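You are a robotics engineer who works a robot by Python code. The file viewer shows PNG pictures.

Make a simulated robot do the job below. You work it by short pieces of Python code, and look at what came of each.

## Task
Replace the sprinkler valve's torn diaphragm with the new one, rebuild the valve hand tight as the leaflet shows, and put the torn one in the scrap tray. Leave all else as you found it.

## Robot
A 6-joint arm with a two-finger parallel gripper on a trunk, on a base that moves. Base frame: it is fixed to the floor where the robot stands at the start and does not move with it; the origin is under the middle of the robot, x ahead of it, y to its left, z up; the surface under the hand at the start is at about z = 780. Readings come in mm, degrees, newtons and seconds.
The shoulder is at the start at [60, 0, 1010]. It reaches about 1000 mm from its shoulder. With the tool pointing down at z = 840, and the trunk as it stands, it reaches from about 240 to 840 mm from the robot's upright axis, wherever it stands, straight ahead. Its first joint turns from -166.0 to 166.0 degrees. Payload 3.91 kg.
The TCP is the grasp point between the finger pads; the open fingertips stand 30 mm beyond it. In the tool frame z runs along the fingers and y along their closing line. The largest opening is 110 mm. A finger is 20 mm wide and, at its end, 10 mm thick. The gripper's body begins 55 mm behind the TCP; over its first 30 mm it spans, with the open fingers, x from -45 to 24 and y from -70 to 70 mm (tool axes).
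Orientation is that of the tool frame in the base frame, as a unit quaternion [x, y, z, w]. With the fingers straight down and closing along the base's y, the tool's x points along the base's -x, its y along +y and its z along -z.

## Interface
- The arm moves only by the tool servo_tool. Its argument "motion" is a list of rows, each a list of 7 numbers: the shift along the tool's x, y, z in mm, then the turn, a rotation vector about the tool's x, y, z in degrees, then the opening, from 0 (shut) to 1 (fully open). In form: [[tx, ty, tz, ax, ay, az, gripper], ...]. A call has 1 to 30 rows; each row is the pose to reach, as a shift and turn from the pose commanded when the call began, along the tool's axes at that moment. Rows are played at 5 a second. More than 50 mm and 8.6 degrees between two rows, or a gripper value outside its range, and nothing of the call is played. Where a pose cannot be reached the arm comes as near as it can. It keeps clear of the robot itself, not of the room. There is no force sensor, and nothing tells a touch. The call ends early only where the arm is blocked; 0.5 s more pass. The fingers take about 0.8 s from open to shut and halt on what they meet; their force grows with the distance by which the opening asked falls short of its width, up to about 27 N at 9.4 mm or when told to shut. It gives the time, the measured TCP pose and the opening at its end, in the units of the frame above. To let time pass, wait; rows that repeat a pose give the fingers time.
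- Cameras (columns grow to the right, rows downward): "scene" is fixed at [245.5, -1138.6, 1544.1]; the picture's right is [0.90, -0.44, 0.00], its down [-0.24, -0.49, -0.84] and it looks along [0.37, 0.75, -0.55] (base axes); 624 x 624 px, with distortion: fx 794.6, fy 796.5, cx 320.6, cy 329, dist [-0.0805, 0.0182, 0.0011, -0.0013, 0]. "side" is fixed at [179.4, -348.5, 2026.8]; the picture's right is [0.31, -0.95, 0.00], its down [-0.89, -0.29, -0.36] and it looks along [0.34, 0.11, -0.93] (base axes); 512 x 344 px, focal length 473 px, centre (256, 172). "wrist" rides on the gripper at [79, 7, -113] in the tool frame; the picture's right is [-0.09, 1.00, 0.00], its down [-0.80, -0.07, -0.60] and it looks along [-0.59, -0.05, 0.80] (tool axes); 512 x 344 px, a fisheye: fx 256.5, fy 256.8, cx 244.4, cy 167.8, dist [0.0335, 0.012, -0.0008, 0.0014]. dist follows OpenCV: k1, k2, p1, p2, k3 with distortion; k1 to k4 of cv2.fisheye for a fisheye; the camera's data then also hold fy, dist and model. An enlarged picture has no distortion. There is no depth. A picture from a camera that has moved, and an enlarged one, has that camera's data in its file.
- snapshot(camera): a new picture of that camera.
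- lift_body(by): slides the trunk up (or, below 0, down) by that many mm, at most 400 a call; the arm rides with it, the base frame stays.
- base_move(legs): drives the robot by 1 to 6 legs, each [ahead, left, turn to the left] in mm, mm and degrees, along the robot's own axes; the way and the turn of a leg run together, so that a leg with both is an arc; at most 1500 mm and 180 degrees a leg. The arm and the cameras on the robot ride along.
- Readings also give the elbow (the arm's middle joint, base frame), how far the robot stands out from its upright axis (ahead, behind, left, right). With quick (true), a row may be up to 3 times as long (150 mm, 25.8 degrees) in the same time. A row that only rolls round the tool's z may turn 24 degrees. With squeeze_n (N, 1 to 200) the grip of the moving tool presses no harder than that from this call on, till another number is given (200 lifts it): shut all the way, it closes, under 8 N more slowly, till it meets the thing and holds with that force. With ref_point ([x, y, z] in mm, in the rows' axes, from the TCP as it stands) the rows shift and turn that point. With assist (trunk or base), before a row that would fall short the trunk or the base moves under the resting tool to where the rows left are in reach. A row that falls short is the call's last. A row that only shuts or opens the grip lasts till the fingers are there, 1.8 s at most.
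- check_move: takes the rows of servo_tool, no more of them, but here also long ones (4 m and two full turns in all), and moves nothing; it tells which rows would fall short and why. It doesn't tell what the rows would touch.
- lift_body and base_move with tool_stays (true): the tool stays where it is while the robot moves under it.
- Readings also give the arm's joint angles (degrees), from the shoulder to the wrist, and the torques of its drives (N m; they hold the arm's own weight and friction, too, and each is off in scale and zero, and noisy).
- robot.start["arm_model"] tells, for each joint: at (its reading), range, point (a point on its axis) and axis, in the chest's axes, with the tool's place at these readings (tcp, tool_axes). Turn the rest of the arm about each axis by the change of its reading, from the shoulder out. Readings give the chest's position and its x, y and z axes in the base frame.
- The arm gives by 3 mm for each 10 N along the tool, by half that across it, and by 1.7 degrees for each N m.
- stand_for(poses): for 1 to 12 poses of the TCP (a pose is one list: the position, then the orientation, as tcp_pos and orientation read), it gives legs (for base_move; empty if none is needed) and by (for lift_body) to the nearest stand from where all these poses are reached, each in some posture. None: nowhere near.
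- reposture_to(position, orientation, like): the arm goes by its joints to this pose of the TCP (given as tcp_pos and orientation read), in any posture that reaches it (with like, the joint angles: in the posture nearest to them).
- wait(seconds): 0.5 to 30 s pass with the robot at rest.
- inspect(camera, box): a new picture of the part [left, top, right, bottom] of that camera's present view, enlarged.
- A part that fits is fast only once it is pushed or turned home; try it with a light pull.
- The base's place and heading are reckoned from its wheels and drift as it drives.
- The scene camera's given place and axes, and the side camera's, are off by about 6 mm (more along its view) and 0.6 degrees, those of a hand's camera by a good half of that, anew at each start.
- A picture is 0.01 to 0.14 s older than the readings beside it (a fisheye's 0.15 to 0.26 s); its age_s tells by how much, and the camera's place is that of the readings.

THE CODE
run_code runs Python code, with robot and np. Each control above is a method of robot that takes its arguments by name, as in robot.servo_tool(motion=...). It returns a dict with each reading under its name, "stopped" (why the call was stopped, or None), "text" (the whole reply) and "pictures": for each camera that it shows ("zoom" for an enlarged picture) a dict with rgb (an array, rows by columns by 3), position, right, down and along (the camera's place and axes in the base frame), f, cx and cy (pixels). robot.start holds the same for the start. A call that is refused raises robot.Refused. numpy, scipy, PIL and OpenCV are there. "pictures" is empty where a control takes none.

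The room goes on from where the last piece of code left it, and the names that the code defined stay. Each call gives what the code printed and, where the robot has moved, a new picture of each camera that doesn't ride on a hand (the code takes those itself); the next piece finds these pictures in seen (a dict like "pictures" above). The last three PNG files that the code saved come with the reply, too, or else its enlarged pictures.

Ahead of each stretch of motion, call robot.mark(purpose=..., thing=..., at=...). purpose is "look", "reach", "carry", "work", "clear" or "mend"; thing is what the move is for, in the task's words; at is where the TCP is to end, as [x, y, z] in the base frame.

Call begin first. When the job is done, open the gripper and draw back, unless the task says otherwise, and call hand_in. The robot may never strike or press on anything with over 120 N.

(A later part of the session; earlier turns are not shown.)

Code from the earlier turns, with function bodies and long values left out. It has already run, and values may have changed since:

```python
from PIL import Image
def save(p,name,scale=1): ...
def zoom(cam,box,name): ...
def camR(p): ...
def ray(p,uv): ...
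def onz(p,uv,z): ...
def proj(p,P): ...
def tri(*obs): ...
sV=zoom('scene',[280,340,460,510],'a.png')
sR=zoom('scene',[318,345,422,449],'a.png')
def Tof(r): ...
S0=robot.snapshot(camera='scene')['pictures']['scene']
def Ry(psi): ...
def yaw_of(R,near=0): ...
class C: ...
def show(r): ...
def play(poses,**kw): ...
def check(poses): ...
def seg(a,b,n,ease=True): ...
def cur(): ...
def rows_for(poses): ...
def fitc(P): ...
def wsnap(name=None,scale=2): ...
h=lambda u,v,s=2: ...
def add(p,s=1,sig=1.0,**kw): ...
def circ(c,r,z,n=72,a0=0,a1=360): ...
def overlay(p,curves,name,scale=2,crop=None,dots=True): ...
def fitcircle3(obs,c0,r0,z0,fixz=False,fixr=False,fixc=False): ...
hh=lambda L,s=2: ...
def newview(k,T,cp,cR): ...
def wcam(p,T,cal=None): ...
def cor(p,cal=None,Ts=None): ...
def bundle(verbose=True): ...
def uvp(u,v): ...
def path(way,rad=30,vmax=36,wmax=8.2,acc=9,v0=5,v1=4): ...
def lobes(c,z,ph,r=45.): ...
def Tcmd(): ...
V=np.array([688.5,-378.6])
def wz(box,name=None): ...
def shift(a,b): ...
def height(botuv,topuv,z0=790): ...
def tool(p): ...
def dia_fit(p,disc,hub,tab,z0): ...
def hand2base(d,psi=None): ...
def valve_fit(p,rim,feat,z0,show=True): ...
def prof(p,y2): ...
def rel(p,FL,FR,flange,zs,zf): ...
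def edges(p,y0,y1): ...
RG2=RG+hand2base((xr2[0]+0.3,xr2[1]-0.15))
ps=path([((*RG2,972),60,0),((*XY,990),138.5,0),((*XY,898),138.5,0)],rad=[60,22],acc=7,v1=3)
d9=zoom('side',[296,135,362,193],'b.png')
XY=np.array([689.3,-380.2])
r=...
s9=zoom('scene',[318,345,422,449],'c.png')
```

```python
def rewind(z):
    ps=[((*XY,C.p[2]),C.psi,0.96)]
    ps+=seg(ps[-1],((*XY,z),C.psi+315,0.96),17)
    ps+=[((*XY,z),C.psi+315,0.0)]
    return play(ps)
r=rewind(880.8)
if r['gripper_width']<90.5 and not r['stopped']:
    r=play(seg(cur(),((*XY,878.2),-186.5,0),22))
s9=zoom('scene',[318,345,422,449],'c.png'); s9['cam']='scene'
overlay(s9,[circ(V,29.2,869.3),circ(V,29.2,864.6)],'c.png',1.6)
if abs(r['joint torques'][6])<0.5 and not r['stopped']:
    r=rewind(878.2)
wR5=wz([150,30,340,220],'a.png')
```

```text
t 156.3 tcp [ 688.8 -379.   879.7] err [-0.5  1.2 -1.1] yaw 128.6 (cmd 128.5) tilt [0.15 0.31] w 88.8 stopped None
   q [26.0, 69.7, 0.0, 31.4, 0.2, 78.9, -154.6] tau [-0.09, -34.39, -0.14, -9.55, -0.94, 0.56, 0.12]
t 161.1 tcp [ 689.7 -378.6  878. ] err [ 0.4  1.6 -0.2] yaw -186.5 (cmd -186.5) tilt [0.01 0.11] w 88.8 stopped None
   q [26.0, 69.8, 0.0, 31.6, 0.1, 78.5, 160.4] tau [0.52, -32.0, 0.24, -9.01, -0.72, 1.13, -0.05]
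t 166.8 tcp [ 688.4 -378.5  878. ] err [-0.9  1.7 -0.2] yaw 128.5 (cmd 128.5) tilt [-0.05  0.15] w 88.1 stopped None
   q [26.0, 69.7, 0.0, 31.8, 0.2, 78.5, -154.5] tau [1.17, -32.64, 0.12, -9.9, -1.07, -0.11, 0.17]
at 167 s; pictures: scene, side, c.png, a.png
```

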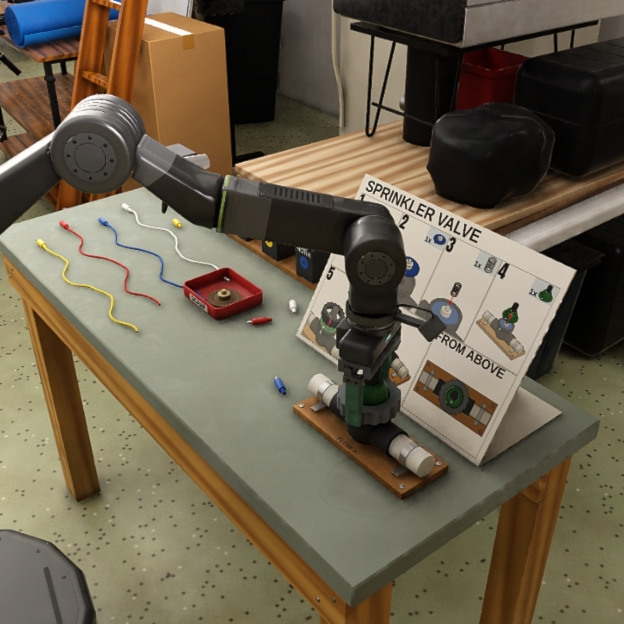

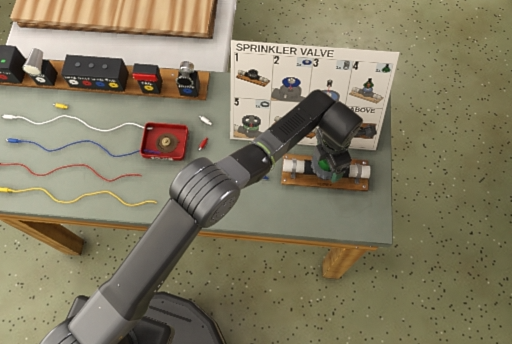

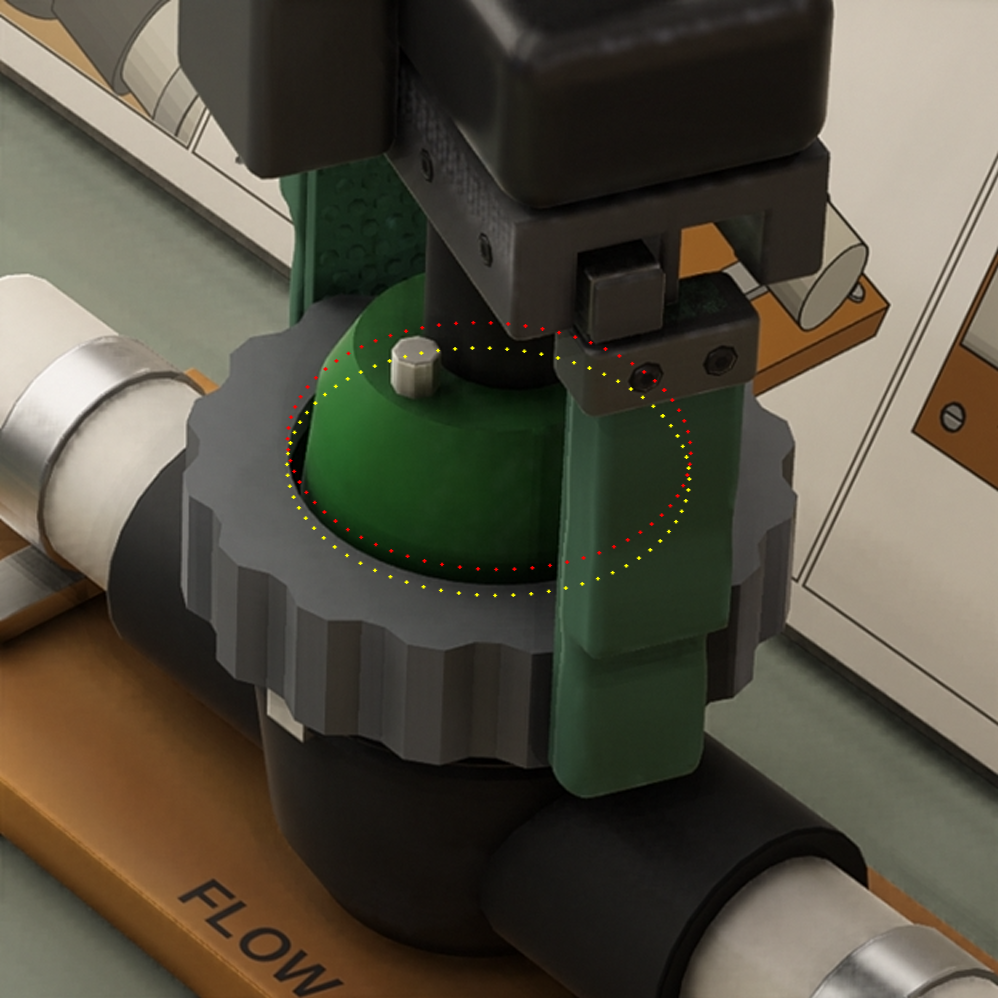

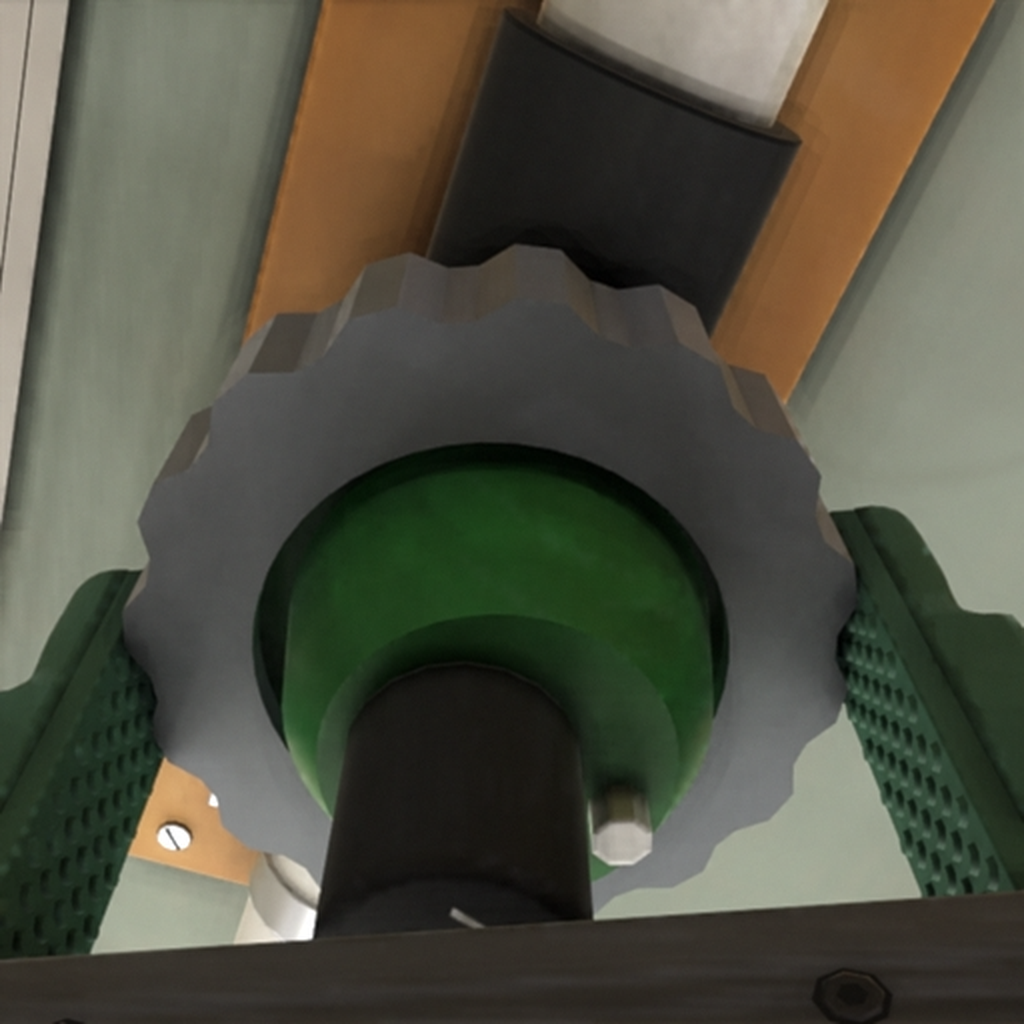

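```python
r=play(seg(cur(),((*XY,876.4),128.5-220,0),17))
for k in range(8):
    if abs(r['joint torques'][6])>0.75 or r['stopped'] or C.psi-12<-190: break
    r=play(seg(cur(),((*XY,C.p[2]-0.1),C.psi-12,0),2,ease=False))
s9=zoom('scene',[318,345,422,449],'c.png'); s9['cam']='scene'
a=np.hstack([sR['rgb'][140:540,90:520],s9['rgb'][140:540,90:520]]); Image.fromarray(a).resize((1290,600),Image.LANCZOS).save('c.png')
wR6=wz([150,30,340,220],'a.png')
```

```text
t 170.6 tcp [ 689.1 -380.7  876.9] err [-0.2 -0.5  0.5] yaw -91.5 (cmd -91.5) tilt [-0.08  0.08] w 87.9 stopped None
   q [26.0, 69.8, 0.0, 31.7, -0.1, 78.3, 65.5] tau [-1.38, -32.79, 0.06, -6.8, -0.05, 0.81, 0.08]
t 171.3 tcp [ 688.8 -380.7  876.7] err [-0.5 -0.5  0.4] yaw -103.3 (cmd -103.5) tilt [-0.11 -0.23] w 87.9 stopped None
   q [26.0, 69.8, 0.0, 31.8, -0.2, 78.1, 77.5] tau [-2.65, -32.01, 0.01, -9.78, 0.02, 1.61, 0.18]
t 172.0 tcp [ 688.6 -380.6  876.6] err [-0.7 -0.4  0.4] yaw -115.2 (cmd -115.5) tilt [-0.04 -0.16] w 87.9 stopped None
   q [26.0, 69.8, 0.0, 32.0, -0.1, 78.0, 89.2] tau [-1.24, -32.93, -0.07, -7.58, -0.54, -0.4, 0.15]
t 172.7 tcp [ 688.4 -379.9  876.2] err [-0.9  0.3  0.1] yaw -127.5 (cmd -127.5) tilt [0.36 0.05] w 87.9 stopped None
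   q [26.1, 69.6, 0.0, 32.3, 0.1, 77.6, 101.4] tau [-1.13, -32.05, 0.2, -10.0, -0.11, 1.28, 0.08]
t 173.5 tcp [ 688.2 -379.7  876.1] err [-1.1  0.5  0.1] yaw -139.0 (cmd -139.5) tilt [ 0.19 -0.17] w 87.9 stopped None
   q [26.0, 69.6, 0.0, 32.5, 0.0, 77.5, 112.9] tau [-1.41, -31.94, 0.09, -9.77, -0.05, 1.26, 0.29]
t 174.2 tcp [ 688.3 -379.4  876.1] err [-1.   0.8  0.2] yaw -148.4 (cmd -151.5) tilt [ 0.17 -0.19] w 88.0 stopped None
   q [26.0, 69.6, 0.0, 32.4, -0.1, 77.6, 122.6] tau [-0.53, -32.53, 0.06, -8.6, 0.42, 0.53, 1.86]
at 174 s; pictures: scene, side, c.png, a.png
```

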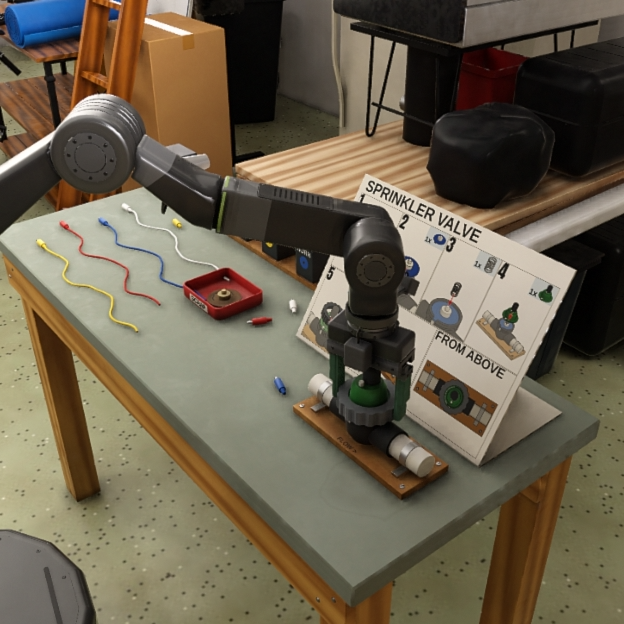

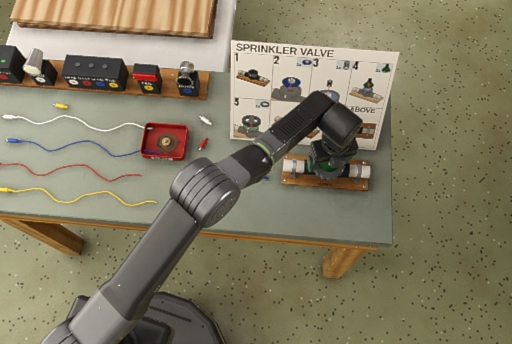

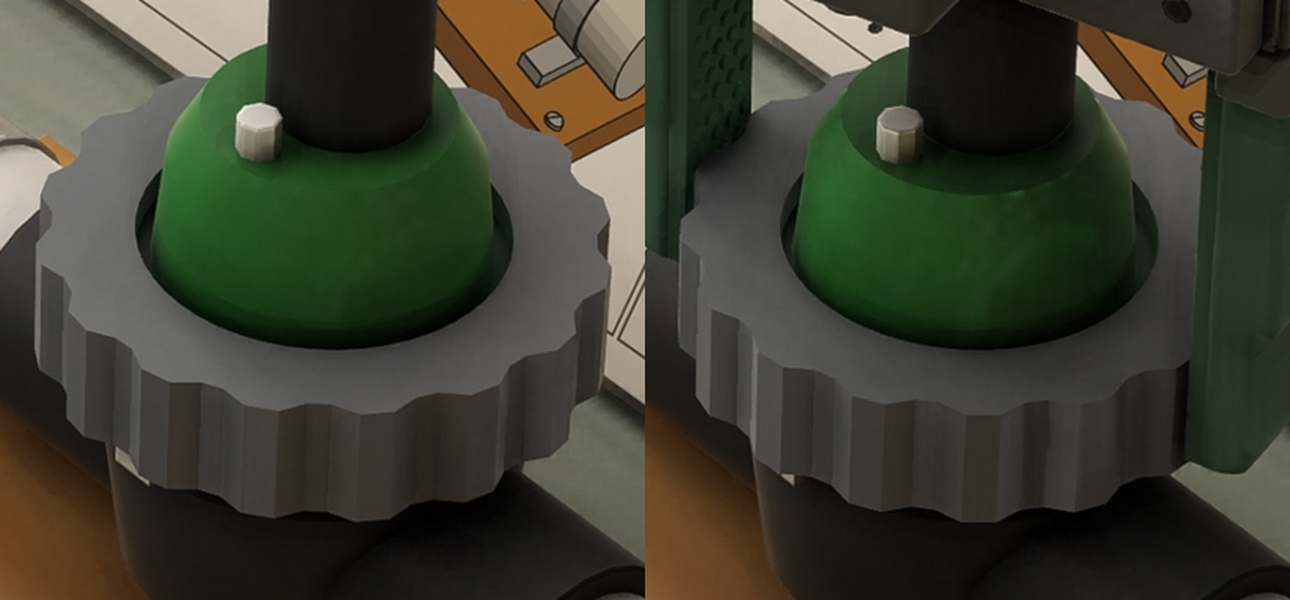

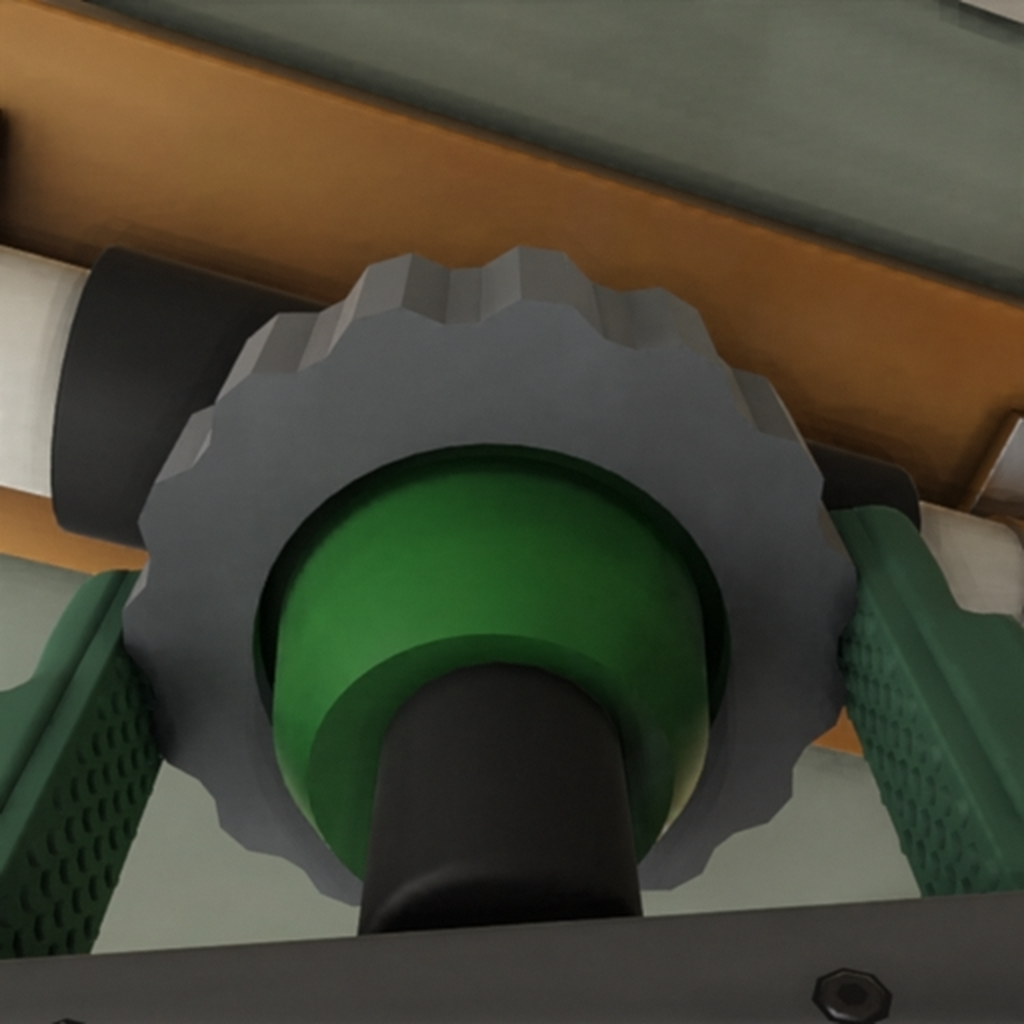

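```python
r=robot.wait(seconds=0.5); C.last=r; show(r)
wR7=wz([150,30,340,220],'a.png')
if r['joint torques'][6]>1.0:
    r=play([((*XY,877.5),-150,0),((*XY,879),-148.8,0)])
    s9=zoom('scene',[318,345,422,449],'c.png'); s9['cam']='scene'
    a=np.hstack([sR['rgb'][140:540,90:520],s9['rgb'][140:540,90:520]]); Image.fromarray(a).resize((1290,600),Image.LANCZOS).save('c.png')
```

```text
t 174.7 tcp [ 688.4 -379.4  876.1] err [-0.9  0.8  0.2] yaw -148.7 (cmd -151.5) tilt [ 0.42 -0.24] w 87.9 stopped None
   q [26.0, 69.6, 0.0, 32.5, 0.0, 77.5, 122.7] tau [-0.59, -32.46, -0.03, -9.01, 0.37, 0.86, 1.86]
t 175.3 tcp [ 688.4 -379.4  876.1] err [-0.9  0.8 -2.9] yaw -148.8 (cmd -148.8) tilt [ 0.28 -0.16] w 87.9 stopped None
   q [26.0, 69.4, 0.0, 32.6, -0.1, 77.4, 122.8] tau [-1.64, -38.39, 0.24, -11.05, -0.81, 0.91, 0.24]
at 175 s; pictures: scene, side, a.png, c.png
```

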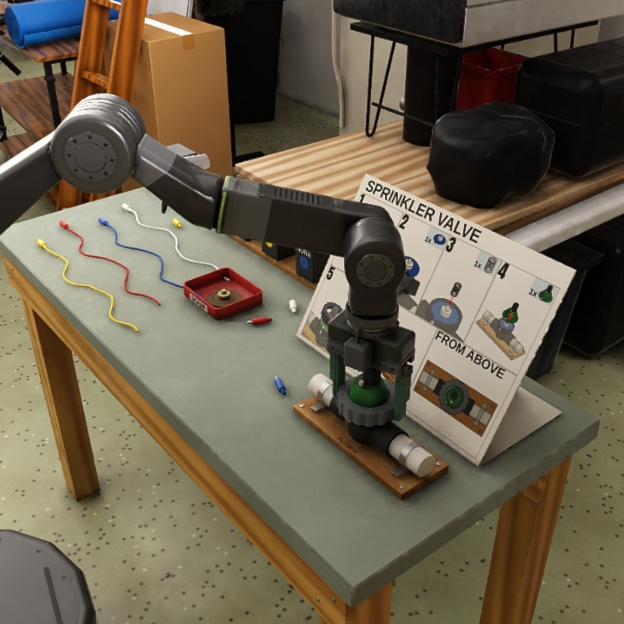

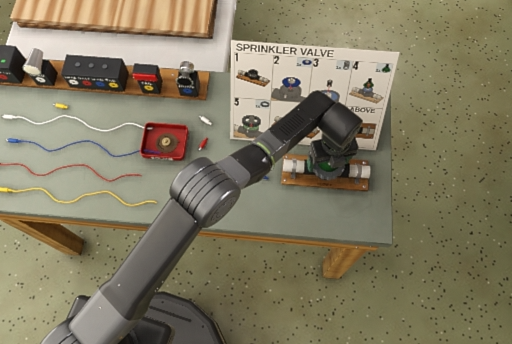

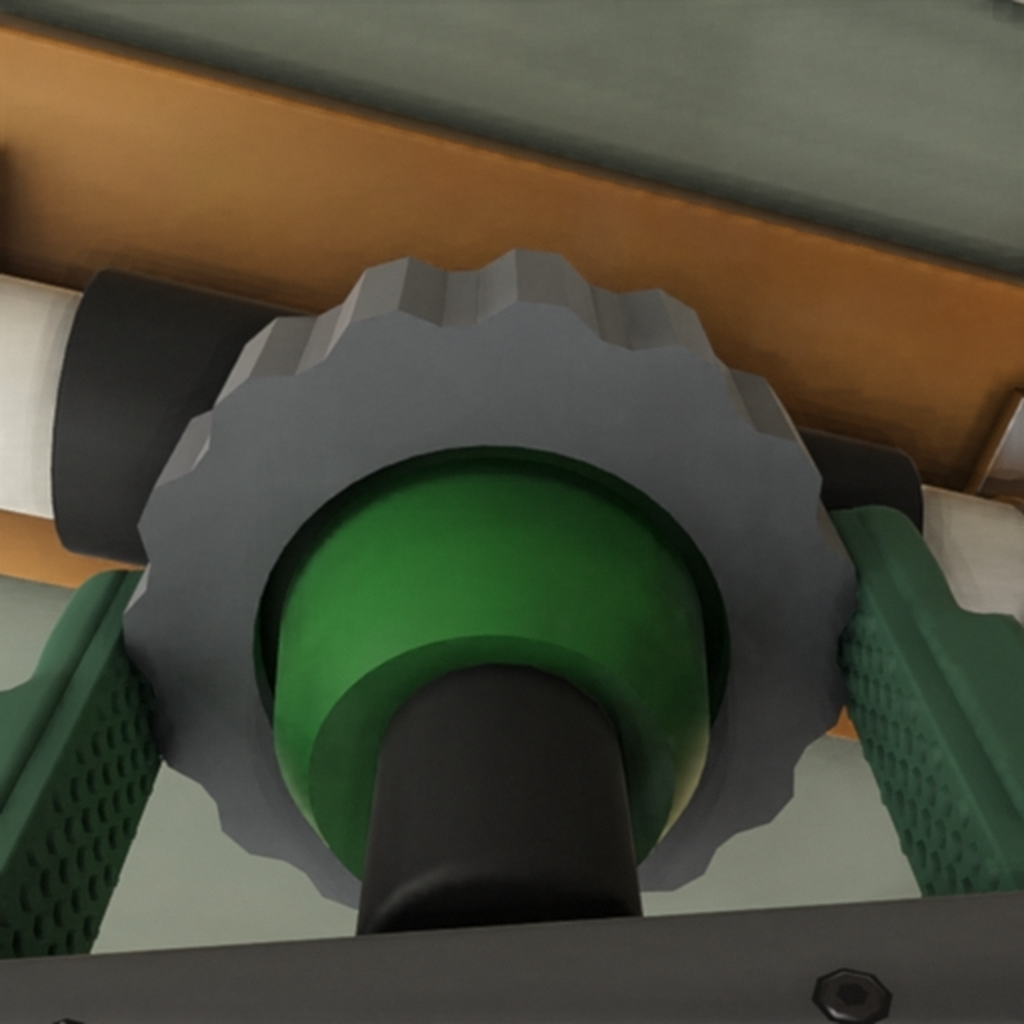

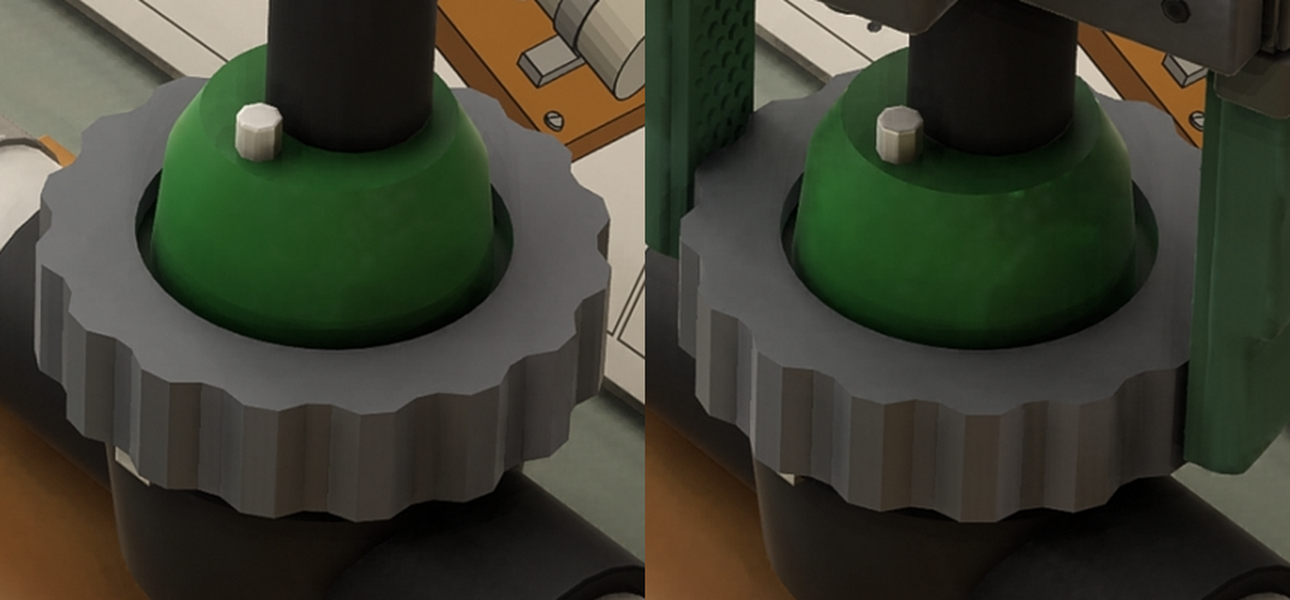

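```python
robot.mark(purpose='clear',thing='valve ring',at=[600,-270,1010])
r=play([((*XY,876.6),-148.8,0),((*XY,876.6),-148.8,1.0)])
r=play(path([((*XY,990),-148.8,1),((600,-270,1010),-110,1)],rad=[28]))
S1=robot.snapshot(camera='scene')['pictures']['scene']; D1=robot.snapshot(camera='side')['pictures']['side']
sV2=zoom('scene',[280,340,460,510],'a.png'); sT2=zoom('scene',[150,210,310,350],'b.png')
Image.fromarray(np.hstack([sV['rgb'],sV2['rgb']])).save('a.png')
Image.fromarray(np.hstack([S0['rgb'],S1['rgb']])).save('c.png')
```

```text
t 176.2 tcp [ 688.5 -378.5  878. ] err [-0.8  1.7  1.4] yaw -148.8 (cmd -148.8) tilt [-0.14  0.08] w 109.9 stopped None
   q [25.9, 69.8, 0.0, 31.8, 0.0, 78.5, 122.9] tau [-0.18, -32.42, 0.37, -10.0, -0.74, 0.09, 0.05]
t 179.0 tcp [ 599.8 -269.3 1009.3] err [-0.2  0.7 -0.7] yaw -110.0 (cmd -110.0) tilt [0. 0.] w 109.9 stopped None
   q [20.3, 43.7, 0.0, 60.9, -0.1, 75.3, 89.7] tau [-0.05, -24.95, 0.16, -9.63, -0.73, 0.03, 0.1]
at 179 s; pictures: scene, side, b.png, a.png, c.png
```

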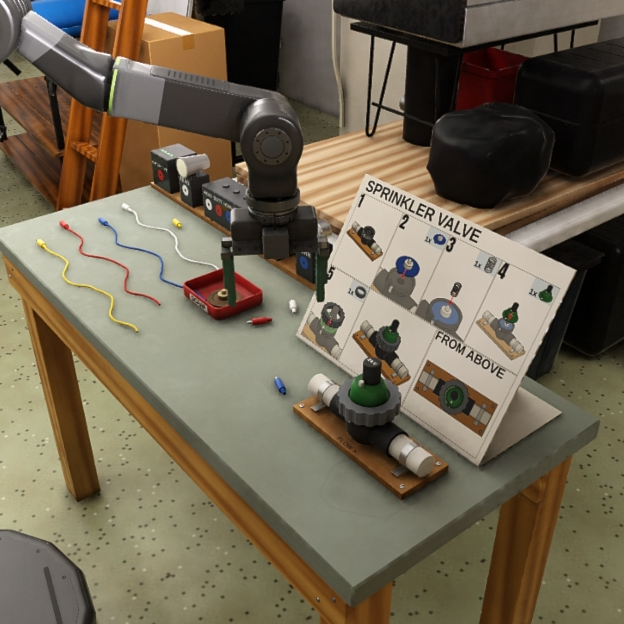

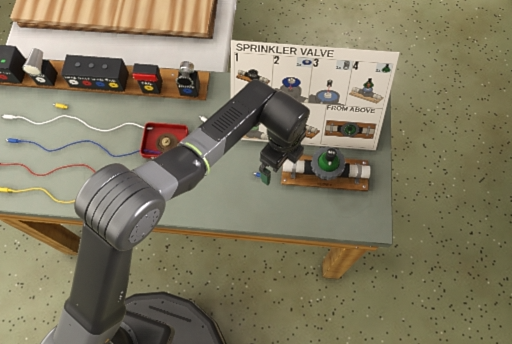

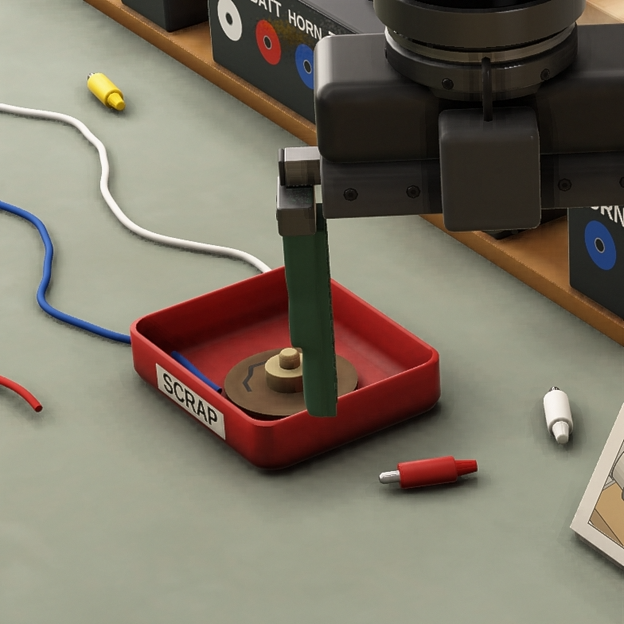

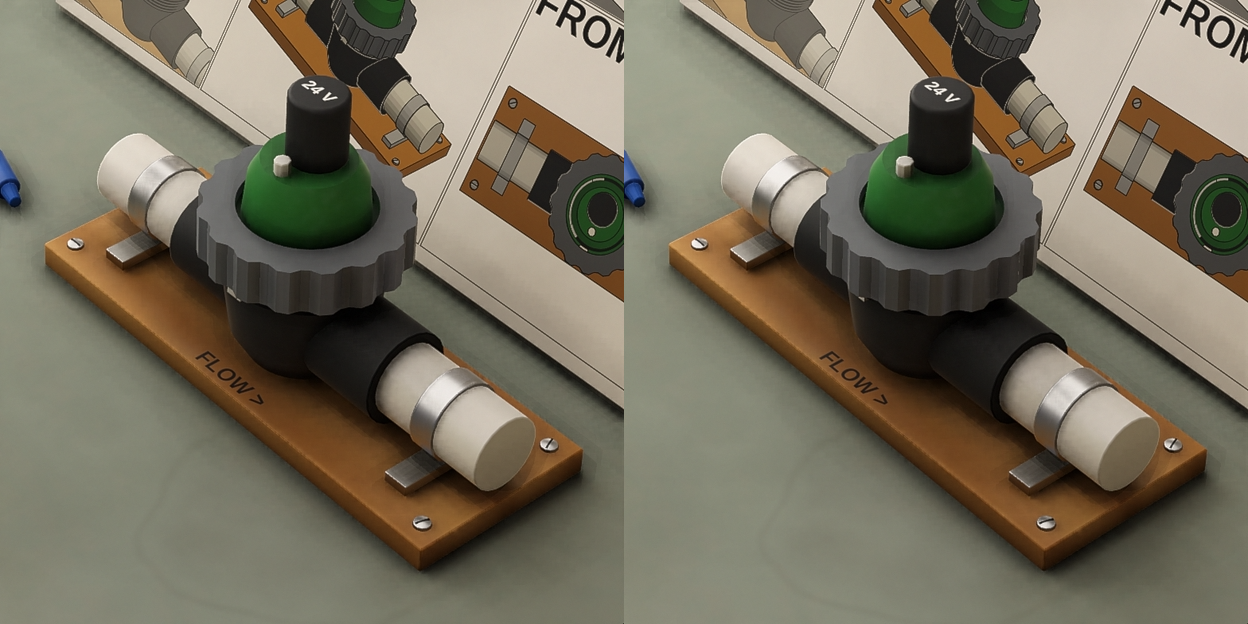

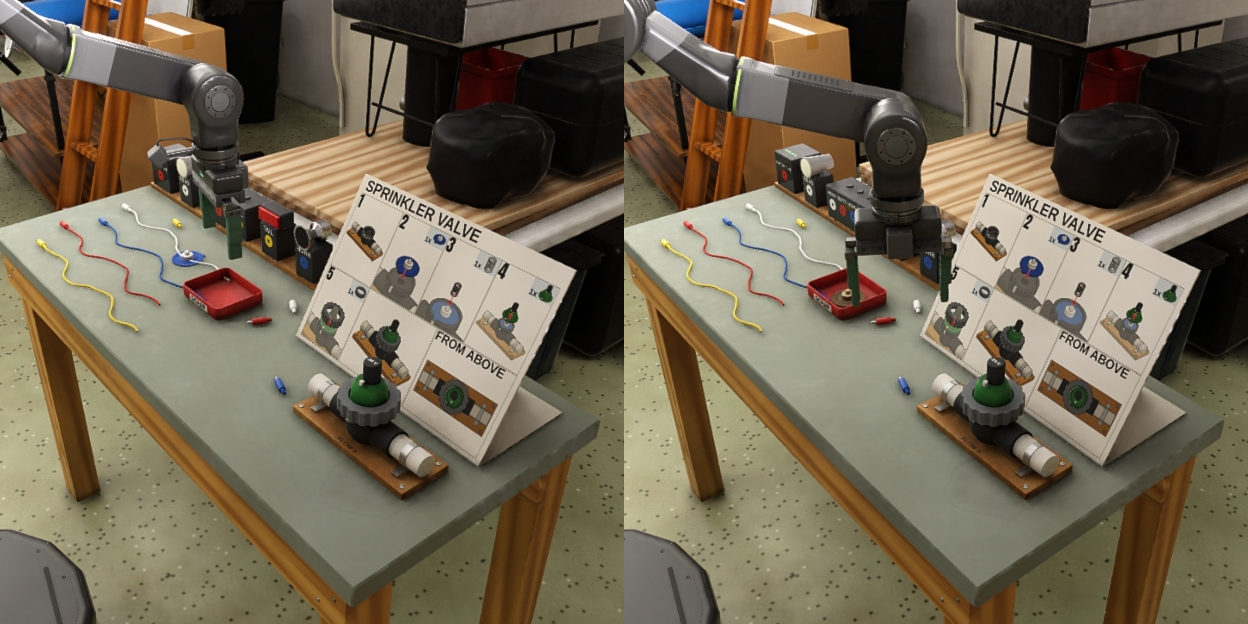

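Request:
hand_in()

```text
Handed in.
```

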